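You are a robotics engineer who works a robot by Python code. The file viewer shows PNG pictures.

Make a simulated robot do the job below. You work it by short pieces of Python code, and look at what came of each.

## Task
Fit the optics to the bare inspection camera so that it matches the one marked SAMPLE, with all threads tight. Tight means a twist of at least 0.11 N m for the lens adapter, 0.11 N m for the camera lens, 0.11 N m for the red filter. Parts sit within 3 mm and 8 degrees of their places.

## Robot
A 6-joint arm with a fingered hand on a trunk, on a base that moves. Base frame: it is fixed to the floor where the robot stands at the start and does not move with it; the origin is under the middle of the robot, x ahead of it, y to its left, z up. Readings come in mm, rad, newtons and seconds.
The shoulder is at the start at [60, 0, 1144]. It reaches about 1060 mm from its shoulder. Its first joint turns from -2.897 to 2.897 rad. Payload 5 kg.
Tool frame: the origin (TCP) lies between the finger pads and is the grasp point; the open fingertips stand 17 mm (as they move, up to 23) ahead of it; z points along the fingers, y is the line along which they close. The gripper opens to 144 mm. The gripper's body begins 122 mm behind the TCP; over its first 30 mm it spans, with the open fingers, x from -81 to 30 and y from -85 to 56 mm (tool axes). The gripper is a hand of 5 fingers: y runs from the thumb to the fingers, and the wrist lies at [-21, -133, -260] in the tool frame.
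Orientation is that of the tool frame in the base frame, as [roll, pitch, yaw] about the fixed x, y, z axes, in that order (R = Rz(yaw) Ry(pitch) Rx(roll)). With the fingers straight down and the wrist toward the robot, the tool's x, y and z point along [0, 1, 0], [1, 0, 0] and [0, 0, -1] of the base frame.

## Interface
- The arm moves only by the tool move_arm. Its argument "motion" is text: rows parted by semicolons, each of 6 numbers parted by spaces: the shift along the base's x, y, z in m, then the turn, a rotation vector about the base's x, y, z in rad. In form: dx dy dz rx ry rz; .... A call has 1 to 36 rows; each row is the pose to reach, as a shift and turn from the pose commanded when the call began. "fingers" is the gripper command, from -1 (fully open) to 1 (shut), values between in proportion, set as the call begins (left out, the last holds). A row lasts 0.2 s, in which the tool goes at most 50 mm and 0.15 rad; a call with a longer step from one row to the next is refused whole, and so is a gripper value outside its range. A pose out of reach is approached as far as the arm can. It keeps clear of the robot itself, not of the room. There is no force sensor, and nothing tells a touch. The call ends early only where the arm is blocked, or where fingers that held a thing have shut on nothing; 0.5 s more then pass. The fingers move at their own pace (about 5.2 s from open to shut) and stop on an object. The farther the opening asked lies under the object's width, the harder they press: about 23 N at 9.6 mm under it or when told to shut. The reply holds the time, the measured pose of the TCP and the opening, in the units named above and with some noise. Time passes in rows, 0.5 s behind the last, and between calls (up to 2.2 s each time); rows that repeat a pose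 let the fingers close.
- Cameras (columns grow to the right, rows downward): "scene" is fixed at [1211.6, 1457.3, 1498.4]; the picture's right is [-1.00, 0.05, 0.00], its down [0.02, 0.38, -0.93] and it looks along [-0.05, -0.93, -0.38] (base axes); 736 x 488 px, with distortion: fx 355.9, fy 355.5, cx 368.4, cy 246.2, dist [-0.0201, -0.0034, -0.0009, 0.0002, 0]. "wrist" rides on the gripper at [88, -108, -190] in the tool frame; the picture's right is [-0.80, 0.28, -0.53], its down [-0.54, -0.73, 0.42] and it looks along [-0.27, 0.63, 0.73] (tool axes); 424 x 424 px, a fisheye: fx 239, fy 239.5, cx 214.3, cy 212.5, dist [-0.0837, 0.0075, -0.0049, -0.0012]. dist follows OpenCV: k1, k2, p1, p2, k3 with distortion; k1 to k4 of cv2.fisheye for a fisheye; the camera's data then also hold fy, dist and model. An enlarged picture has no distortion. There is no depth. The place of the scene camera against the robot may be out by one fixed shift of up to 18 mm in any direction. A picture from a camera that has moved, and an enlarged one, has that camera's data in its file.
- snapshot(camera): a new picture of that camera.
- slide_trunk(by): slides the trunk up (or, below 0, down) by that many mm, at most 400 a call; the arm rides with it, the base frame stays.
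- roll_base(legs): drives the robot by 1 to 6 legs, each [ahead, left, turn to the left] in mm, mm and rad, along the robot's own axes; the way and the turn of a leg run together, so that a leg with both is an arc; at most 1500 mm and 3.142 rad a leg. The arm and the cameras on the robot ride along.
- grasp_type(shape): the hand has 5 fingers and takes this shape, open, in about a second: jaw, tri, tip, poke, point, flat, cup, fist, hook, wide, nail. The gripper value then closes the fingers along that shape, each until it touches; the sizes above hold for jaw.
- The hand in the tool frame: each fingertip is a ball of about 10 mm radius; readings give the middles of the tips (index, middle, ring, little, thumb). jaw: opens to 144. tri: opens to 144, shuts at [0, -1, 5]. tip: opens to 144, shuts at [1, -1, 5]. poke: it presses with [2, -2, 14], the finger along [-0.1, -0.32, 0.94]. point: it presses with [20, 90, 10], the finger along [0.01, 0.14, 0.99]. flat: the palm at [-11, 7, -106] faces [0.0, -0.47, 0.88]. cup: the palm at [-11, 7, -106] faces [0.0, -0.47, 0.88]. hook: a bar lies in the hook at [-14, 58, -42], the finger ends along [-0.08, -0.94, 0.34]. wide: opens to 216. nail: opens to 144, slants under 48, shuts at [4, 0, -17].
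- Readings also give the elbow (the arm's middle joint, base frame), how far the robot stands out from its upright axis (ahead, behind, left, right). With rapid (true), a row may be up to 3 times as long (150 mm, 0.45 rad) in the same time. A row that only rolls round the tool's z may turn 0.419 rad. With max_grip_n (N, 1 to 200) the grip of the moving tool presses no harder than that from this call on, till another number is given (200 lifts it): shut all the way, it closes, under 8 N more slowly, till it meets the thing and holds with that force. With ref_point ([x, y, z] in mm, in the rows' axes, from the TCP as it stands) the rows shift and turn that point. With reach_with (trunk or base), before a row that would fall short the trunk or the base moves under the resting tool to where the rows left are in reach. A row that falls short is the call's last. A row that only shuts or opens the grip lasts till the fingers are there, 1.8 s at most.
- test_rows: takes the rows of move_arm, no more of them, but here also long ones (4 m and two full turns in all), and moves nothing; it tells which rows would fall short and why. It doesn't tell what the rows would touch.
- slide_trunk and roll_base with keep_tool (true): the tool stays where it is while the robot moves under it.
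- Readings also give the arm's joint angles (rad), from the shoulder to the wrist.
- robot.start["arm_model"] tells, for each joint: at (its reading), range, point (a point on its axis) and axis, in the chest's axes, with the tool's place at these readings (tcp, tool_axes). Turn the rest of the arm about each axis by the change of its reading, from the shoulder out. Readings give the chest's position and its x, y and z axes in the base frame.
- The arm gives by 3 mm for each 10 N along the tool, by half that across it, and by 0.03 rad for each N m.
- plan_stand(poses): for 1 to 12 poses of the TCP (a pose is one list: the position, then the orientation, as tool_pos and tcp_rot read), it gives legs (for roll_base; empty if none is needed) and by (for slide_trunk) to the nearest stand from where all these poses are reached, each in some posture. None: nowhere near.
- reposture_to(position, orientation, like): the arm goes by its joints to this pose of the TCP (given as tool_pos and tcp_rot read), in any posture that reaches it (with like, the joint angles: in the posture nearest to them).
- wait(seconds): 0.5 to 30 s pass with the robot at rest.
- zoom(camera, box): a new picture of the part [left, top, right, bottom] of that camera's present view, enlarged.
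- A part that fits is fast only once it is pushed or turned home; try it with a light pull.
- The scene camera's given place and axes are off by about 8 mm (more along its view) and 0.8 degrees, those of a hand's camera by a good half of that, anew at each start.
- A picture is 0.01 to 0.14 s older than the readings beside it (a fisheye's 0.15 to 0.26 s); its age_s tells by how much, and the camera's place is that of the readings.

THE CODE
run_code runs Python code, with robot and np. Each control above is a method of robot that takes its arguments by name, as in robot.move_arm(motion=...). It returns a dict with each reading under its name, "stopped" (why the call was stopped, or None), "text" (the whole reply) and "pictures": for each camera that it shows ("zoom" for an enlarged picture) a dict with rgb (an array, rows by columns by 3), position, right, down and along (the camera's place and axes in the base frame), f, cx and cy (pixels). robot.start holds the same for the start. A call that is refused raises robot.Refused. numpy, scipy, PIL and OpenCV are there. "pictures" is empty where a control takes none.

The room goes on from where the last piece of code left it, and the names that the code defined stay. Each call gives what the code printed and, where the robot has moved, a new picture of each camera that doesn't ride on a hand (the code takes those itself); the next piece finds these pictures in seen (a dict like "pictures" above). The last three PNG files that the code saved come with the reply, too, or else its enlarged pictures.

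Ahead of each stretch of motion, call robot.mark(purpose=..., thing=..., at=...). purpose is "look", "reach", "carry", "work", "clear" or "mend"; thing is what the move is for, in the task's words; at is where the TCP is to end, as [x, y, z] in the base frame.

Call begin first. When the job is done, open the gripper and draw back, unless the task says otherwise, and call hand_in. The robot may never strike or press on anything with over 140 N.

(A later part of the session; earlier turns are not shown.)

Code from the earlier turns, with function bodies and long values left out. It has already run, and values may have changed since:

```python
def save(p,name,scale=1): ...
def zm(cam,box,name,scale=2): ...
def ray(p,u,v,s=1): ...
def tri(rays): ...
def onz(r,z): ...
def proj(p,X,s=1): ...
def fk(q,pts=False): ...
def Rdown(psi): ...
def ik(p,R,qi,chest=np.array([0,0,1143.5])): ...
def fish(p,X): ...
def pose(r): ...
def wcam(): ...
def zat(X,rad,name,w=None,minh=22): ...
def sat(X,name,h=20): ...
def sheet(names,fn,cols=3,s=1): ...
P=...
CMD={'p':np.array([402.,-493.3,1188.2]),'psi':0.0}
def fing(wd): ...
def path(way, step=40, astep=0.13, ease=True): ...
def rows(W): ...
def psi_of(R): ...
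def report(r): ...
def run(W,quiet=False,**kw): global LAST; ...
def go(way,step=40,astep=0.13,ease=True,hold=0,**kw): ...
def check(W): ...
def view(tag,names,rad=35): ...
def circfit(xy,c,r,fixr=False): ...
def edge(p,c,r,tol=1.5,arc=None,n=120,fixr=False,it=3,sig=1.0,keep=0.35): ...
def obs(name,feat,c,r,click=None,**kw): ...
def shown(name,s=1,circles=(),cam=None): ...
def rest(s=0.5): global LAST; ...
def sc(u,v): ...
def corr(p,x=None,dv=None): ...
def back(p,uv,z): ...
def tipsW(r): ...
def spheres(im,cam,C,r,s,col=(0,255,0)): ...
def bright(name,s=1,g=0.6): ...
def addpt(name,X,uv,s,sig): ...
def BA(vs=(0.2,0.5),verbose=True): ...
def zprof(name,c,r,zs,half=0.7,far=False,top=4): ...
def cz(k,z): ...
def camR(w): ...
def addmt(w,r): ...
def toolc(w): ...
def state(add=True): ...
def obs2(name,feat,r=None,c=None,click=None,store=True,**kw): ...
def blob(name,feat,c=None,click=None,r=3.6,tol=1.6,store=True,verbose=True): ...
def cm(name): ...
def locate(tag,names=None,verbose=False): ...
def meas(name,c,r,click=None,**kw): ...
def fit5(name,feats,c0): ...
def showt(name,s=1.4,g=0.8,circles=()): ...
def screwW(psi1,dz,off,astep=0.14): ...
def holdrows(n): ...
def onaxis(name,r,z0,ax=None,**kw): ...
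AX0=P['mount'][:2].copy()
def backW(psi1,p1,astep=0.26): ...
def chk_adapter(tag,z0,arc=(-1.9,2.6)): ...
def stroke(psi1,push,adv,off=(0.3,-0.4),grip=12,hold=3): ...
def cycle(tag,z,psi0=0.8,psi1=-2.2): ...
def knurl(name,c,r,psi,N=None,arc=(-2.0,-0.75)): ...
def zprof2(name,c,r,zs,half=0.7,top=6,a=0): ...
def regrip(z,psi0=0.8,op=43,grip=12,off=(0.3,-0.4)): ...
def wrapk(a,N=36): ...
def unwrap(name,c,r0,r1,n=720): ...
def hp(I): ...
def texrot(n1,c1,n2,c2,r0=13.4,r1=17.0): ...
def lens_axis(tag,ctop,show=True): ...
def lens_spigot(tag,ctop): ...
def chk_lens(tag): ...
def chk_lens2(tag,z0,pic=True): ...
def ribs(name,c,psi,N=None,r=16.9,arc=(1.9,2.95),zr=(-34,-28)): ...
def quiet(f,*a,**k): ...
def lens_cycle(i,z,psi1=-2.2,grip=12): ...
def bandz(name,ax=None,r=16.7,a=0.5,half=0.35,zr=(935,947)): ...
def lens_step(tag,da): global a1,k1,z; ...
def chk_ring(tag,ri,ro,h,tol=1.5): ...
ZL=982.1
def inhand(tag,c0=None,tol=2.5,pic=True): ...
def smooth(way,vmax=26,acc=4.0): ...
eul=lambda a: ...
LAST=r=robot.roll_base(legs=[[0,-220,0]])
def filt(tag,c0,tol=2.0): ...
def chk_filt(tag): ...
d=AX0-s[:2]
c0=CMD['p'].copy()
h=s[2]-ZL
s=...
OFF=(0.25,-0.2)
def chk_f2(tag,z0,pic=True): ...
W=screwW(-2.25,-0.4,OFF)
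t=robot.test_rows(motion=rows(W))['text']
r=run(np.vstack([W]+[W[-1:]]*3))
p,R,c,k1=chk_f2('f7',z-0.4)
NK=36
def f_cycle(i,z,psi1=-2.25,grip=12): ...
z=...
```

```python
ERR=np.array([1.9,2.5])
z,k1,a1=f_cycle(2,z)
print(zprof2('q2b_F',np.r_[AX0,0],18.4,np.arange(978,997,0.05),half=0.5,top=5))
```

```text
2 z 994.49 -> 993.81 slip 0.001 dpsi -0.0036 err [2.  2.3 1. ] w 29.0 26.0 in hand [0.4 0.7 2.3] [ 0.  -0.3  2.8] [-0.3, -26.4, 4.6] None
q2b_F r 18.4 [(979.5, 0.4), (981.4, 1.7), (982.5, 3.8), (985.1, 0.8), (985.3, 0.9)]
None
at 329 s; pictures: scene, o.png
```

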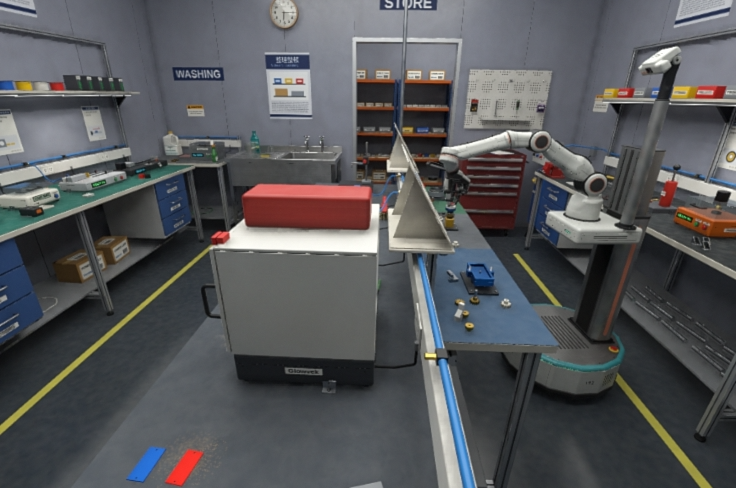

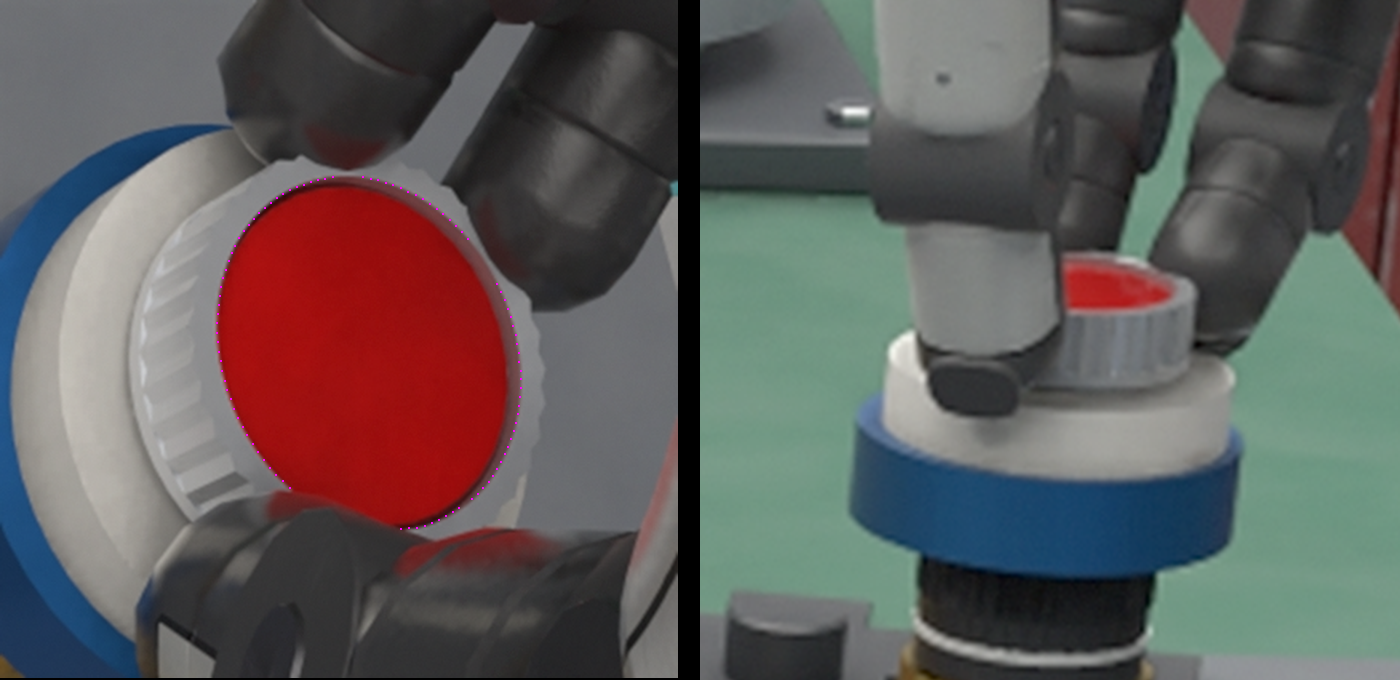

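```python
z,k1,a1=f_cycle(3,z,psi1=-1.1)
def f_step(tag,da,dz=0):
    global k1,a1,z
    W=screwW(CMD['psi']-da,dz,OFF); run(np.vstack([W]+[W[-1:]]*3),quiet=True)
    p,R,c,k=quiet(chk_f2,tag,z); sl=(k[0]-k1[0]+0.03)%(np.pi/18)-0.03
    print(tag,'z %.2f'%c[2],'hand %.3f slip %.3f'%(a1-psi_of(R),sl),'dpsi %.4f'%(psi_of(R)-CMD['psi']),k,'in hand',(R.T@(c-p)).round(1),'thumb',LAST['fingertips'][4],LAST['width'],LAST['stopped']); k1=k;a1=psi_of(R);z=c[2]; return sl
```

```text
3 z 993.92 -> 993.18 slip 0.001 dpsi 0.0013 err [ 1.8  2.2 -0.4] w 30.2 28.4 in hand [0.4 0.2 1.5] [ 0.5 -0.4  2.2] [-0.1, -27.0, 3.8] None
at 341 s; pictures: scene, o.png
```

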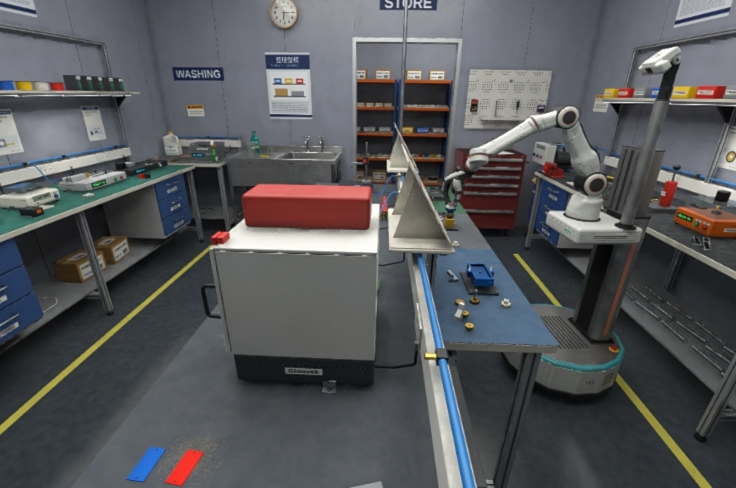

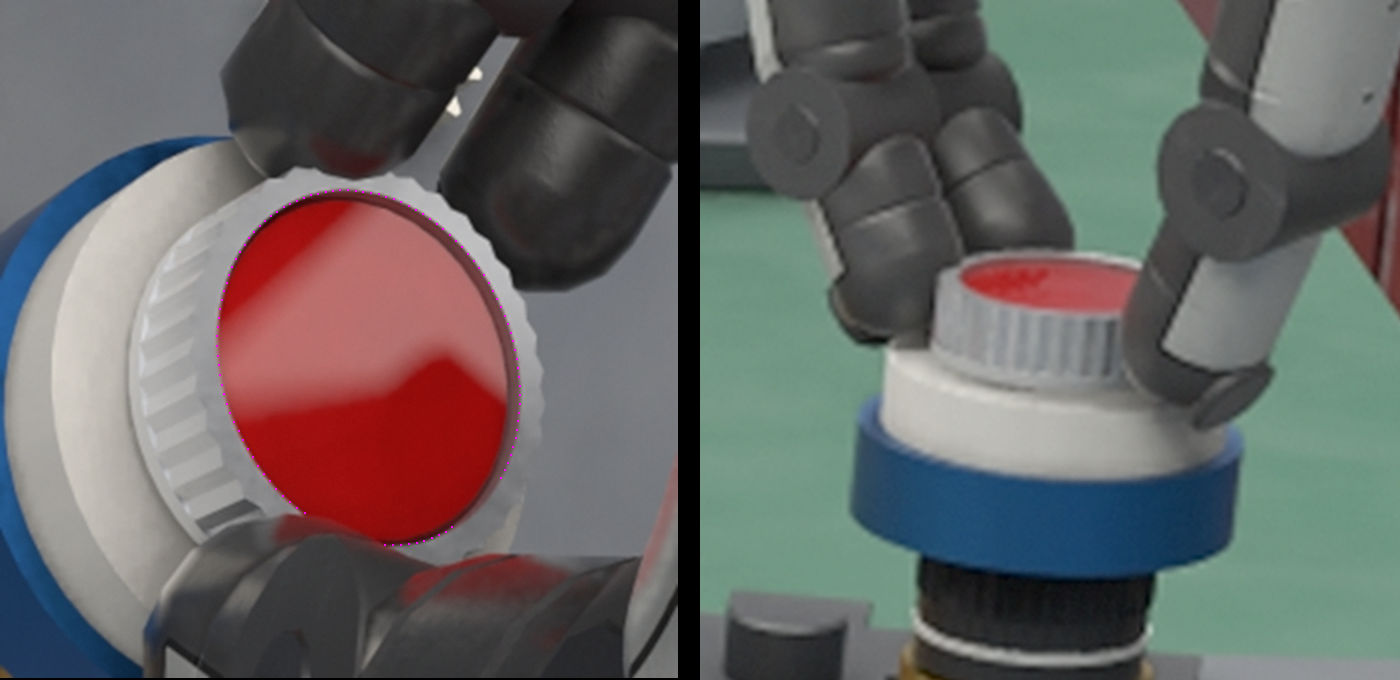

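```python
sl=f_step('q3c',0.6,0.1)
if abs(sl)<0.03 and LAST['fingertips'][4][0]>-2: sl=f_step('q3d',0.62,0.1)
```

```text
q3c z 993.43 hand 0.597 slip 0.139 dpsi 0.0039 (0.0538, 0.221) in hand [ 0.6 -0.6  1.9] thumb [-0.4, -27.4, 4.2] 28.4 None
at 343 s; pictures: scene, o.png
```

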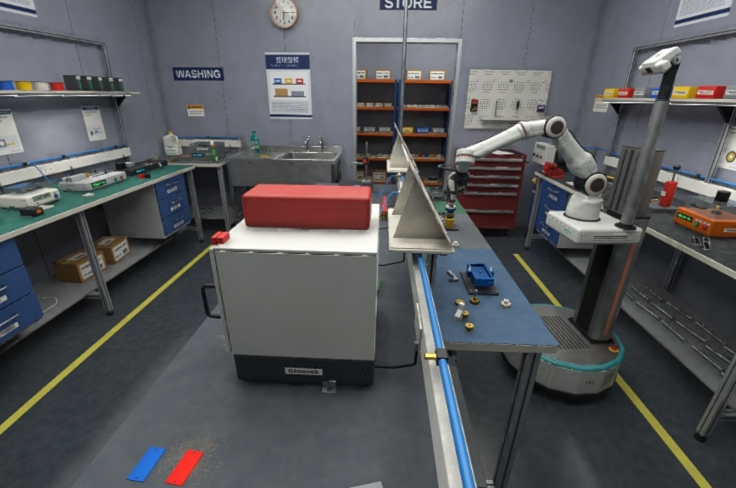

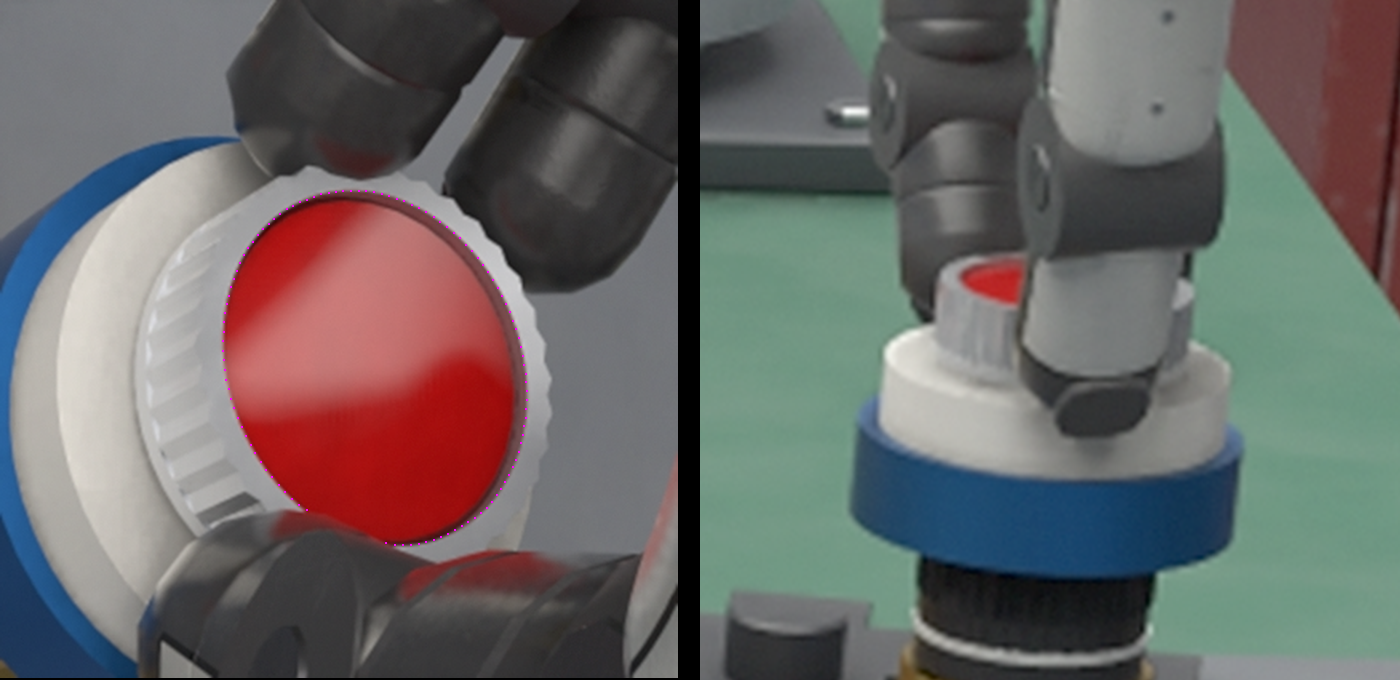

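```python
run(holdrows(1),fingers=1,max_grip_n=22)
p,R,c,k1=quiet(chk_f2,'q3e',z,False); a1=psi_of(R); print(k1,'dpsi %.4f'%(a1-CMD['psi']),(R.T@(c-p)).round(1))
sl=f_step('q3f',0.13)
```

```text
t 343.3 pos [ 699.8 -368.6  996.1] err [1.3 2.  0.2] psi -1.693 (cmd -1.700) tilt [ 0.003 -0.004] w 27.9 stopped None
   tips [[12.7, 22.1, 6.1], [-12.6, 25.8, 6.1], [-0.4, -27.4, 4.2]] q [0.028, 0.653, 0.0, 1.37, -1.121, 1.506, 1.494] chest [1.8, -216.8, 1143.5]
(0.05, 0.226) dpsi 0.0058 [ 0.2 -0.5  1.8]
q3f z 993.80 hand 0.131 slip 0.016 dpsi 0.0051 (0.0662, 0.224) in hand [ 0.4 -0.6  1.8] thumb [-0.2, -26.2, 3.9] 27.8 None
at 344 s; pictures: scene, o.png
```

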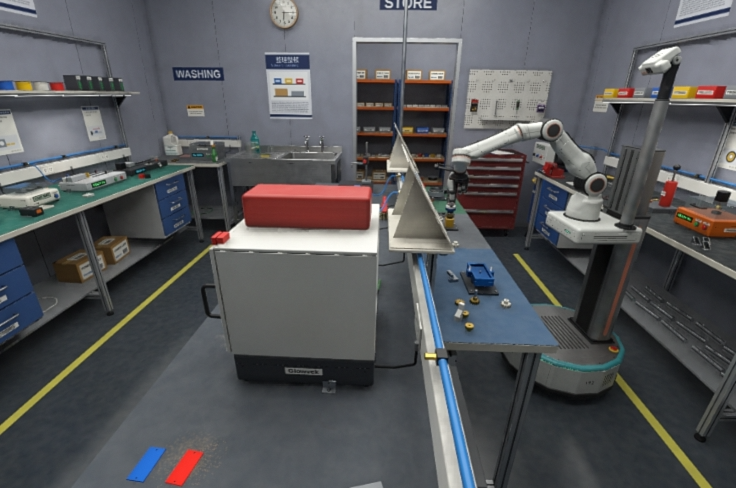

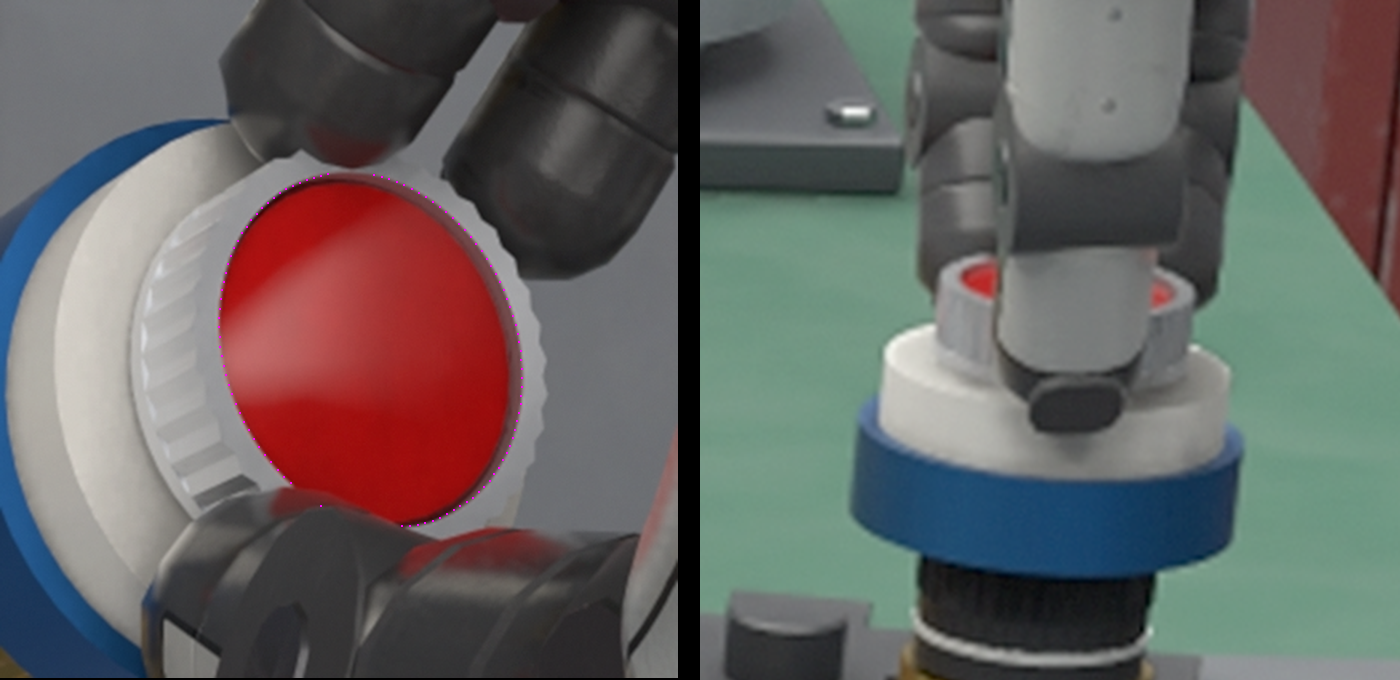

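```python
sl=f_step('q3g',0.47)
if sl<0.05:
    regrip(997.9,1.35,43,16,OFF)
    p,R,c,k1=quiet(chk_f2,'q4a',993.6); a1=psi_of(R); z=c[2]; print(z,k1,'dpsi %.4f'%(a1-CMD['psi']),(R.T@(c-p)).round(1))
```

```text
q3g z 994.35 hand 0.469 slip -0.024 dpsi 0.0064 (0.0425, 0.226) in hand [ 0.9 -0.9  1.1] thumb [-0.7, -26.9, 5.0] 27.5 None
t 353.8 pos [ 699.3 -368.9  997.9] err [0.2 1.4 0. ] psi 1.346 (cmd 1.350) tilt [0.001 0.004] w 27.2 stopped None
   tips [[13.2, 22.6, 5.8], [-12.9, 24.3, 4.5], [-0.4, -25.5, 3.3]] q [0.431, 0.84, 0.0, 1.052, 0.112, 1.724, -2.452] chest [1.8, -218.3, 1143.1]
993.5044748311616 (0.0574, 0.202) dpsi -0.0039 [0.6 0.4 4.4]
at 354 s; pictures: scene, o.png
```

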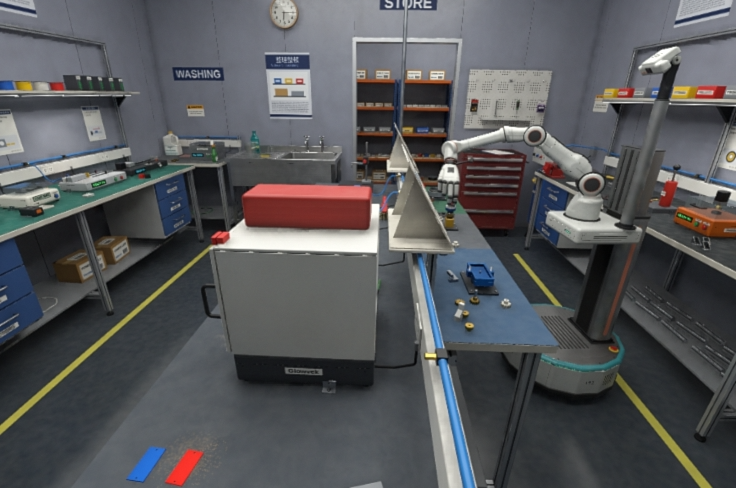

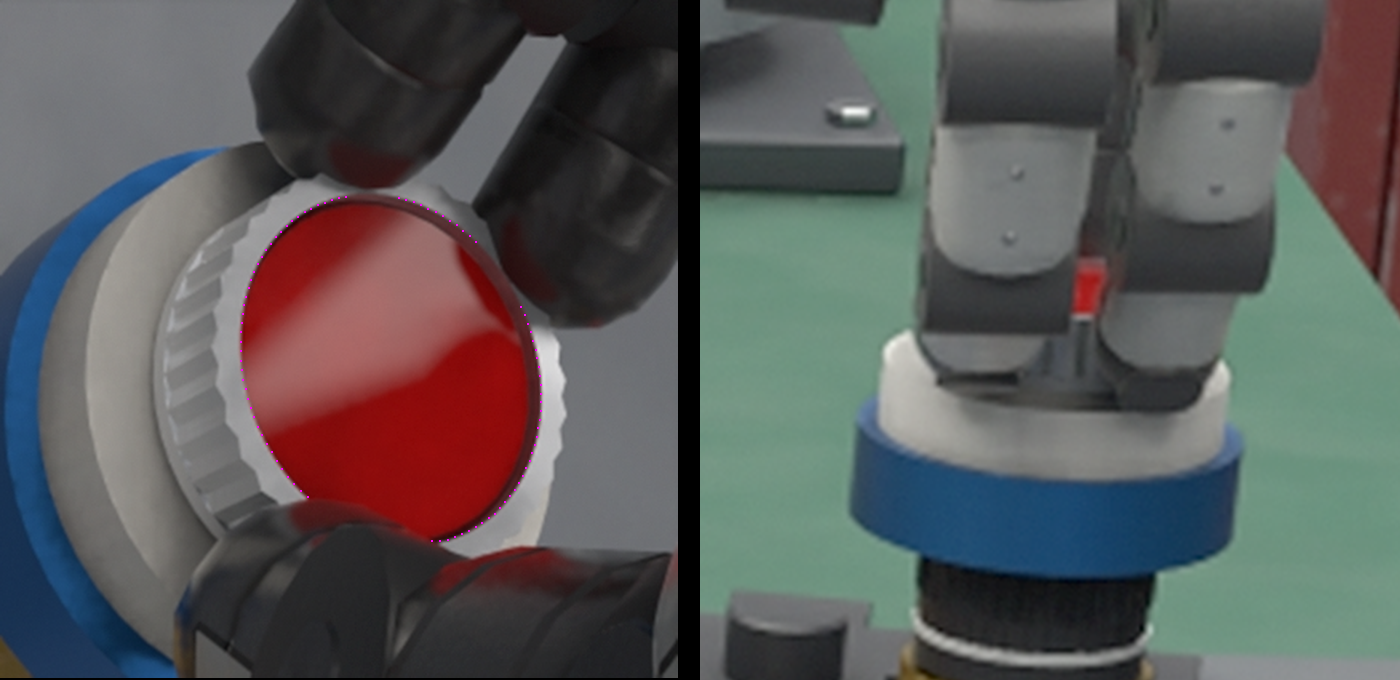

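```python
sl=f_step('q4b',0.9,-0.8)
i=0
while abs(sl)<0.045 and LAST['fingertips'][4][0]>-2 and i<4 and not LAST['stopped']:
    sl=f_step('q4c%d'%i,0.4); i+=1
```

```text
q4b z 993.43 hand 0.892 slip 0.100 dpsi 0.0043 (-0.0167, 0.205) in hand [0.9 0.5 4.3] thumb [-2.9, -26.2, 3.1] 26.3 None
at 356 s; pictures: scene, o.png
```

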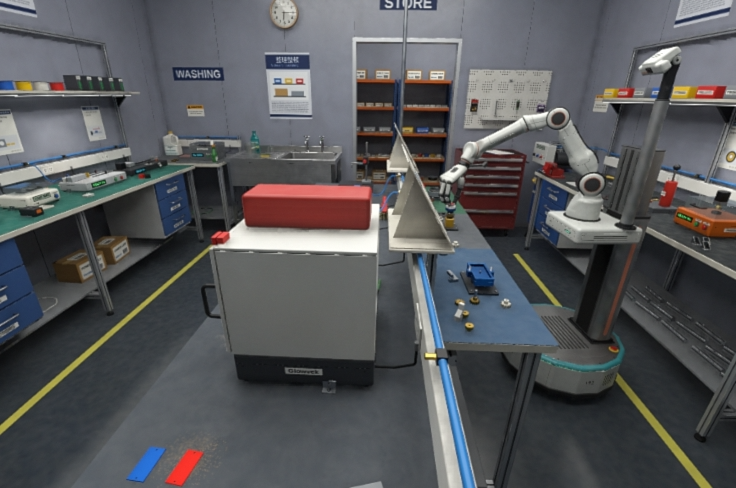

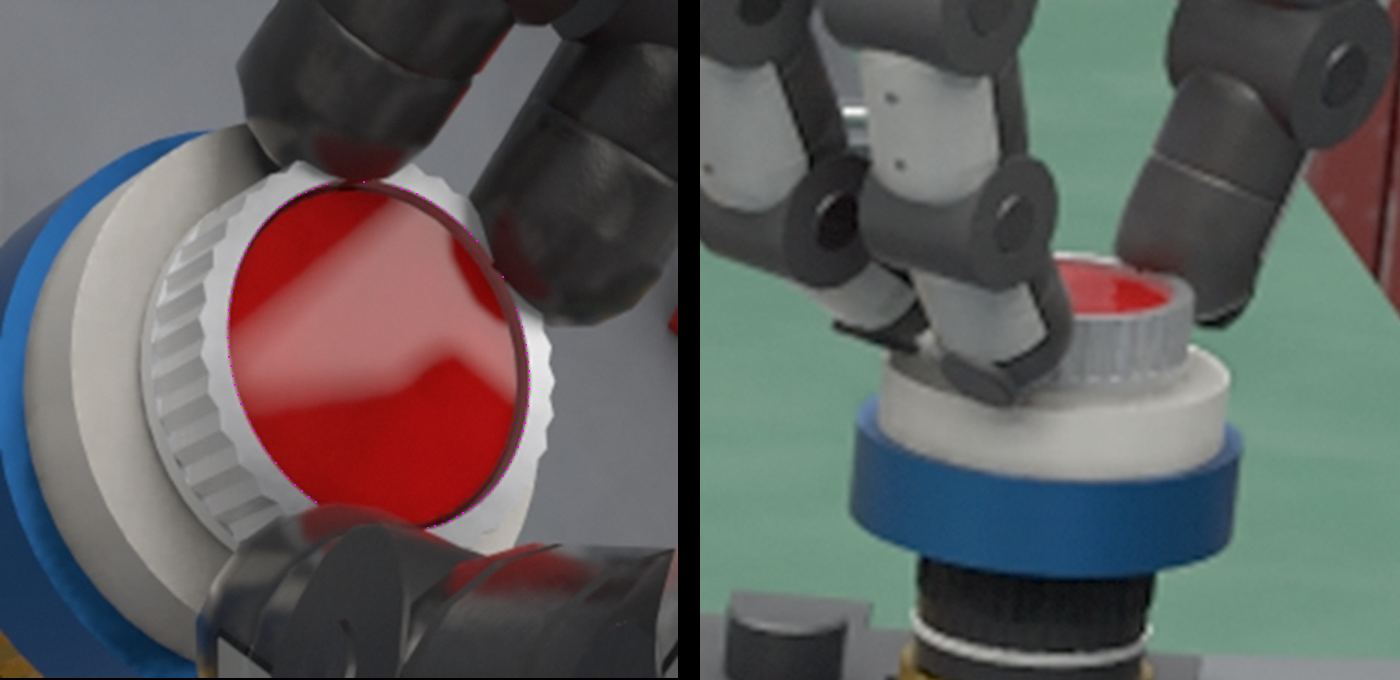

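```python
run(holdrows(1),fingers=1,max_grip_n=22)
p,R,c,k1=quiet(chk_f2,'q4e',z,False); a1=psi_of(R); print(k1,'dpsi %.4f'%(a1-CMD['psi']),(R.T@(c-p)).round(1))
sl=f_step('q4f',0.09)
for t in ('q4b','q4e','q4f'): print(t,knurl(t+'_F',np.r_[AX0,993.45],18.27,0,N=36,arc=(2.0,3.0)))
```

```text
t 356.9 pos [ 699.5 -370.1  998.6] err [0.4 0.5 1.5] psi 0.456 (cmd 0.450) tilt [-0.006 -0.002] w 25.6 stopped None
   tips [[13.2, 22.6, 5.8], [-12.6, 21.6, 5.1], [-1.8, -24.7, 4.1]] q [0.412, 0.499, 0.0, 1.607, 0.524, 0.853, -1.583] chest [1.2, -217.9, 1143.7]
(-0.0203, 0.201) dpsi 0.0069 [1.2 0.3 4.4]
q4f z 993.12 hand 0.086 slip 0.051 dpsi 0.0111 (0.031, 0.201) in hand [0.3 0.5 4.7] thumb [0.7, -24.2, 3.7] 26.1 None
q4b (0.0476, 0.219)
q4e (0.0489, 0.226)
q4f (0.0213, 0.222)
at 358 s; pictures: scene, o.png
```

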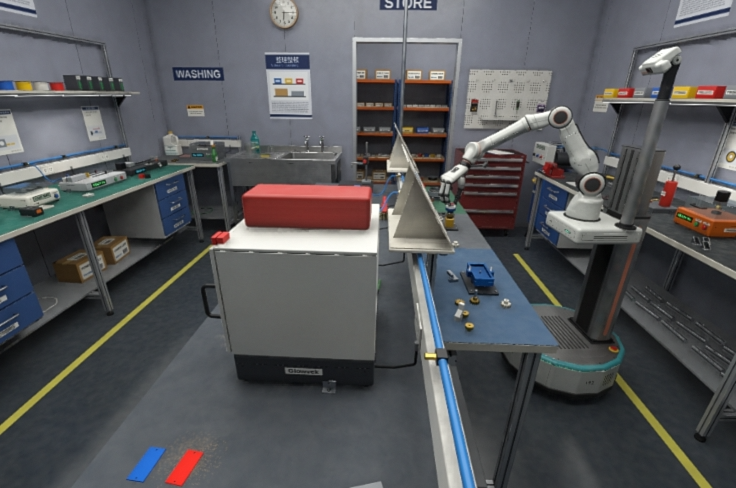

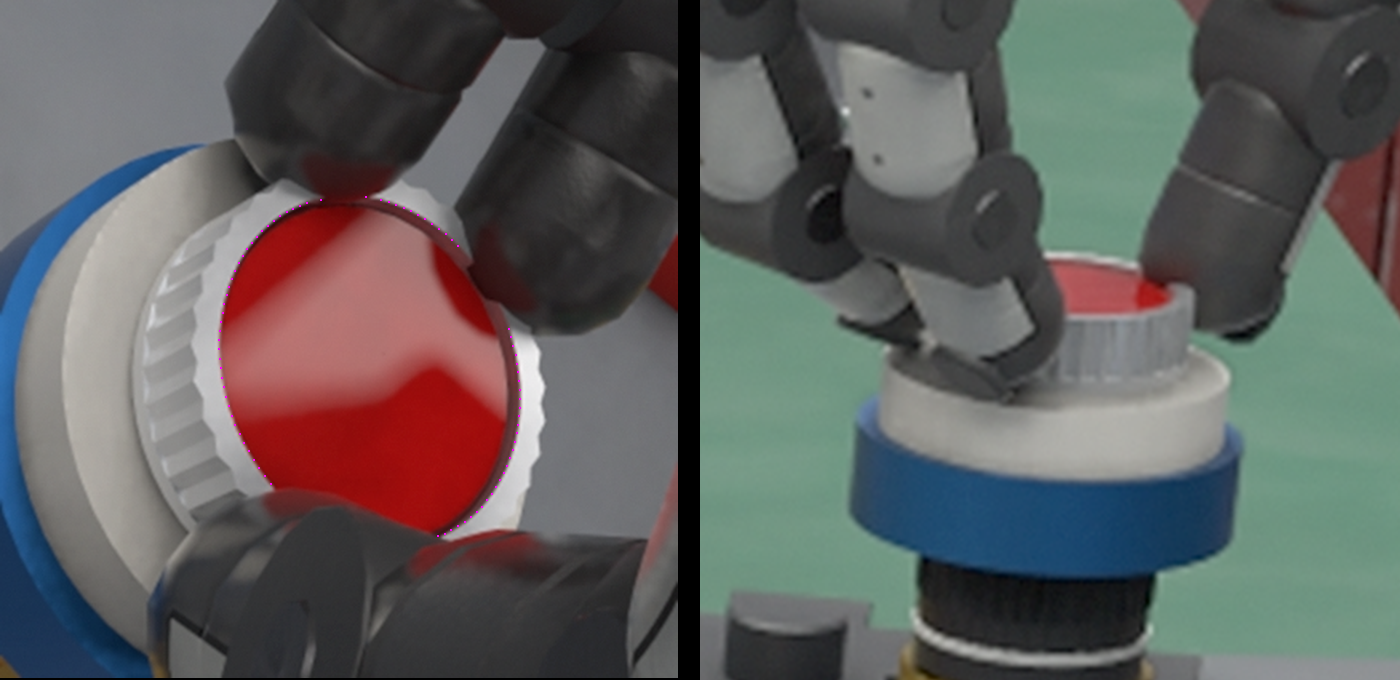

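```python
robot.mark(purpose='clear',thing='red filter',at=[600,-420,1130])
run(holdrows(1),fingers=fing(46))
p,R,c,k=chk_f2('q5',993.4); print('dpsi %.4f'%(psi_of(R)-CMD['psi']),'spring back %.4f'%(a1-psi_of(R)))
print(knurl('q5_F',np.r_[AX0,993.45],18.27,0,N=36,arc=(2.0,3.0)))
```

```text
t 359.7 pos [ 699.6 -368.8  998.3] err [0.5 1.8 1.2] psi 0.359 (cmd 0.360) tilt [-0.005 -0.004] w 45.1 stopped None
   tips [[12.6, 32.8, 5.0], [-13.1, 32.6, 5.0], [0.3, -34.1, 5.0]] q [0.398, 0.471, 0.0, 1.653, 0.538, 0.763, -1.468] chest [1.5, -217.8, 1143.7]
locate q5 ['bolt@A', 'bolt@B', 'bolt@C', 'gear', 'gear2', 'green'] cost 1.9 dv [ 0.18  0.82 -0.45  1.41 -0.2   1.34]
   true tool [ 700.98 -368.24  997.35] err [1.89 2.33 0.25] dpsi 0.0001 tilt [-0.0039, -0.0023]
q5_F at z [ 700.71 -367.87  993.4 ] r 15.633 sd 0.02 frac 1.00 by size [ 701.25 -368.06  992.59]
   on axis z 993.38 lateral miss 0.04
z 993.38 knurl (0.0463, 0.223) in hand [ 0.41 -0.12  3.97]
dpsi 0.0001 spring back 0.0110
(0.0187, 0.219)
at 360 s; pictures: scene, o.png
```

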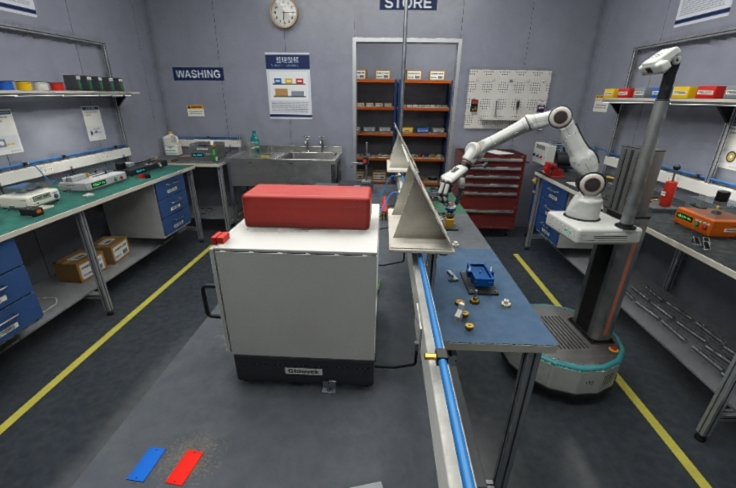

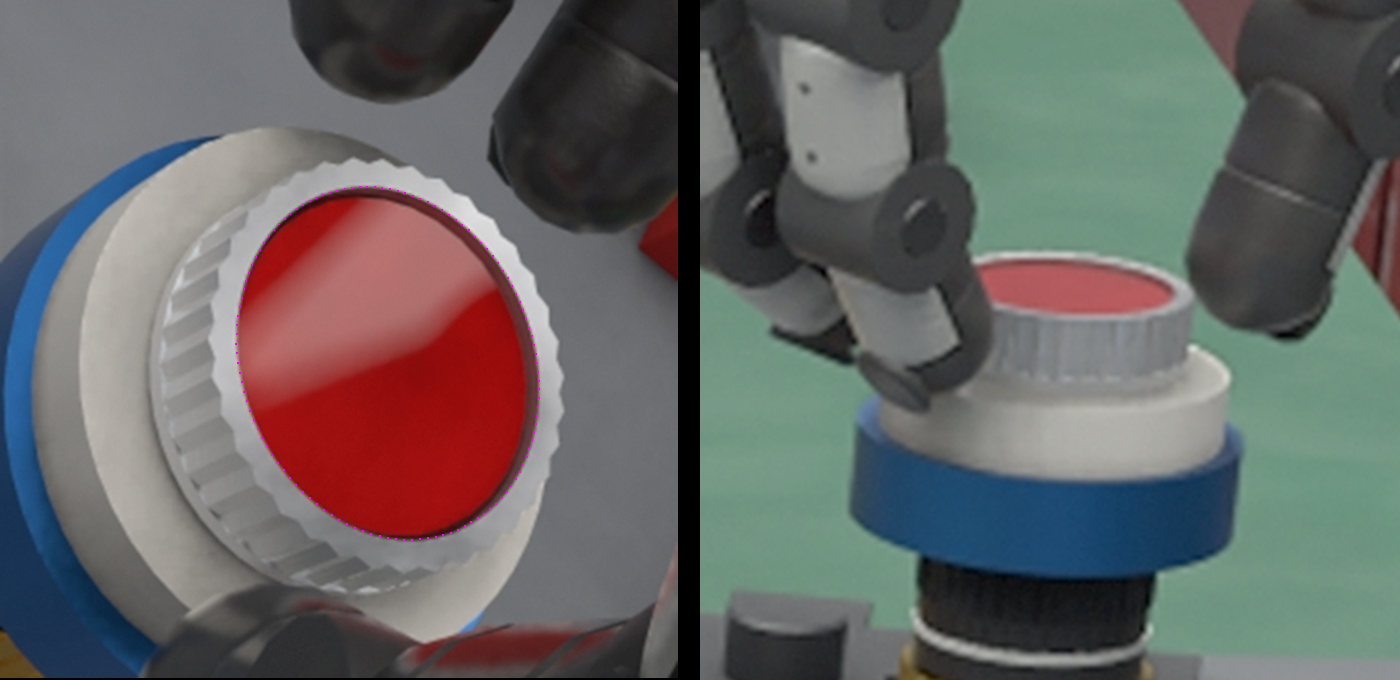

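```python
robot.mark(purpose='clear',thing='red filter',at=[560,-520,1100])
c0=CMD['p'].copy()
W=smooth([(c0+[0,0,70],0.36),([620,-450,1095],0.15),([560,-520,1100],0.0)],vmax=36,acc=10)
r=run(np.vstack([W]+[W[-1:]]*2),fingers=-1,max_grip_n=200)
rest(1.2)
w,p,R=locate('end'); save(w,'w.png',2)
zat(np.r_[AX0,945],85,'end_A',w); zat(cz('sample',945),85,'end_S',w)
zs=np.arange(905,1000,0.1)
for n,ax in (('end_A',AX0),('end_S',P['sample'][:2])):
    for rr in (18.3,25,28): zprof2(n,np.r_[ax,0],rr,zs,top=9)
sheet([bright('end_A',1.6,0.8),bright('end_S',1.6,0.8)],'o.png')
zm('scene',[410,175,620,345],'s_end')
```

```text
t 362.2 pos [ 560.  -519.1 1101.2] err [0.  0.9 1.2] psi 0.000 (cmd 0.000) tilt [0.002 0.006] w 137.1 stopped None
   tips [[12.9, 81.5, 3.5], [-12.9, 82.4, 5.8], [0.1, -83.1, 3.1]] q [0.728, 0.161, 0.0, 1.815, 0.396, 0.881, -1.33] chest [0.8, -218.1, 1143.7]
t 363.5 pos [ 560.3 -518.8 1101.1] err [0.3 1.2 1.1] psi 0.000 (cmd 0.000) tilt [-0.001  0.004] w 137.1 stopped None
   tips [[12.9, 81.5, 3.5], [-12.9, 82.4, 5.8], [0.1, -83.1, 3.1]] q [0.726, 0.161, 0.0, 1.815, 0.393, 0.88, -1.326] chest [0.8, -218.1, 1143.7]
locate end ['bolt@A', 'bolt@C', 'bolt@D', 'gear', 'gear2'] cost 1.6 dv [ 0.29  0.08 -0.61 -0.26 -0.02 -0.84]
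   true tool [ 561.9  -517.72 1099.72] err [ 1.9   2.28 -0.28] dpsi 0.0007 tilt [-0.0002, 0.0042]
end_A r 18.3 [(911.5, 2.7), (923.6, 1.9), (936.0, 3.4), (941.6, 2.4), (962.1, 2.3), (972.2, 3.3), (980.1, 1.4), (993.3, 4.1), (997.0, 3.6)]
end_A r 25 [(922.7, 1.6), (923.1, 1.6), (946.3, 2.0), (951.9, 2.0), (953.6, 1.1), (967.0, 1.9), (971.9, 2.6), (981.8, 4.2), (989.3, 1.1)]
end_A r 28 [(927.7, 1.4), (939.1, 0.8), (951.0, 1.7), (956.6, 1.7), (958.1, 1.2), (971.6, 2.1), (976.4, 2.2), (986.2, 3.5), (993.3, 1.0)]
end_S r 18.3 [(911.1, 4.0), (923.1, 3.3), (935.4, 5.1), (941.0, 5.7), (943.0, 5.7), (965.2, 3.3), (975.4, 4.5), (993.1, 5.8), (995.5, 9.0)]
end_S r 25 [(918.2, 2.5), (942.0, 3.1), (947.5, 3.3), (949.6, 2.1), (954.2, 2.3), (968.2, 2.9), (971.3, 3.8), (981.3, 5.4), (998.6, 3.3)]
end_S r 28 [(921.2, 2.1), (933.0, 1.6), (944.8, 2.5), (950.4, 2.6), (956.9, 2.0), (971.0, 3.2), (974.1, 3.4), (984.1, 4.8), (988.9, 1.7)]
s_end 2.82 times; it has an f, cx and cy of its own {'f': 1004.1, 'cx': -50.3, 'cy': 202.9} (486, 736, 3)
at 365 s; pictures: scene, w.png, o.png, s_end.png
```

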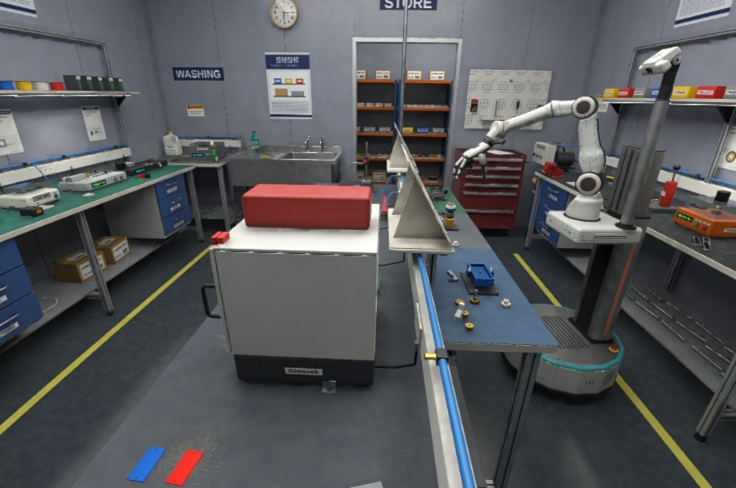

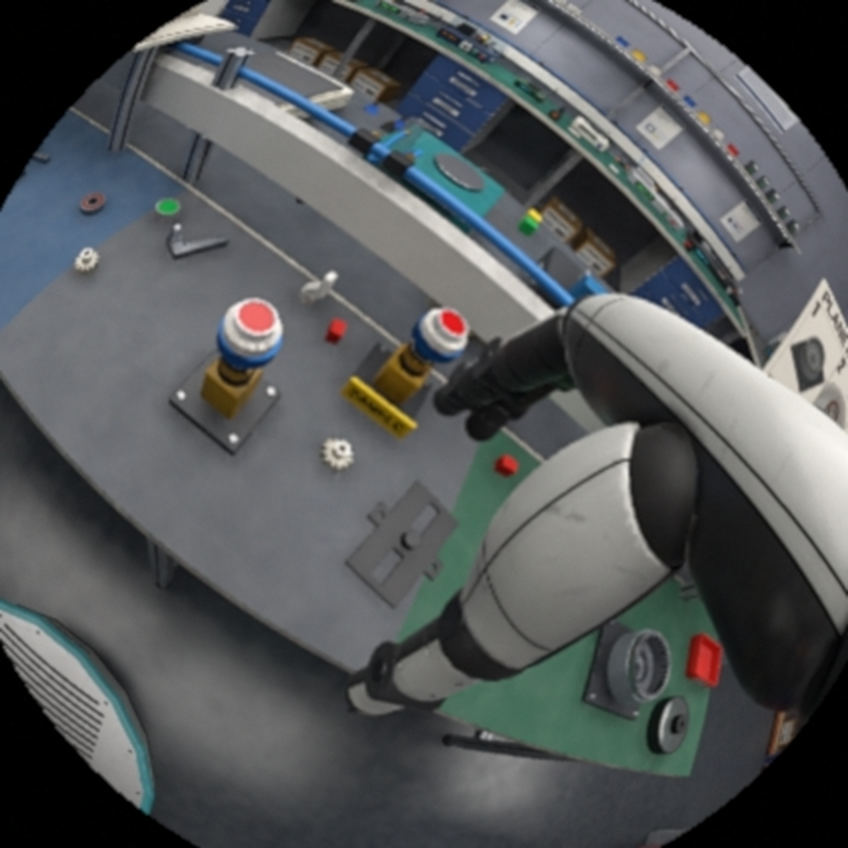

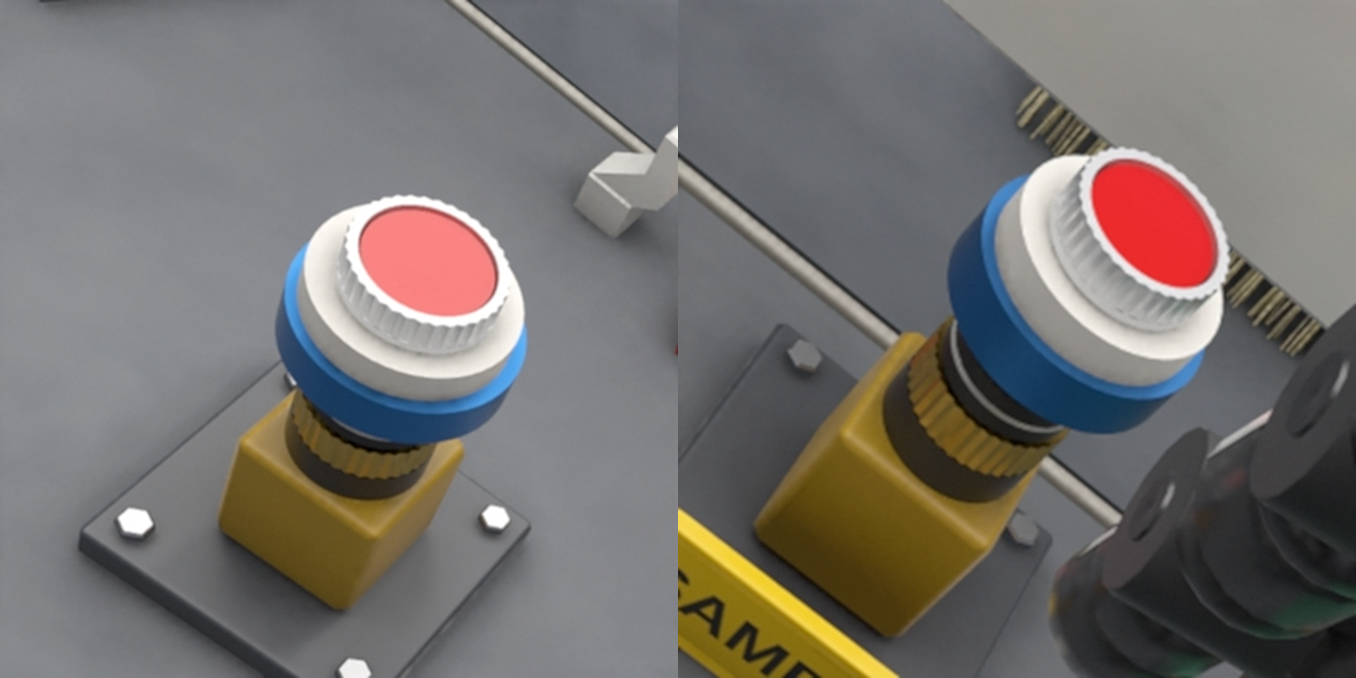

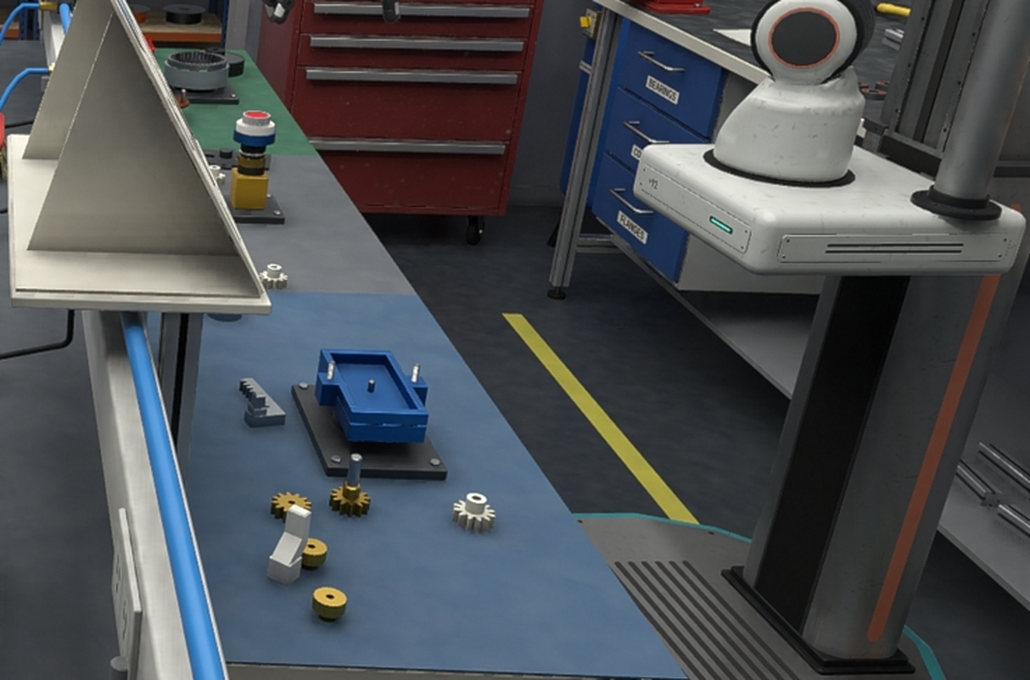

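Request:
hand_in()

```text
Handed in.
```

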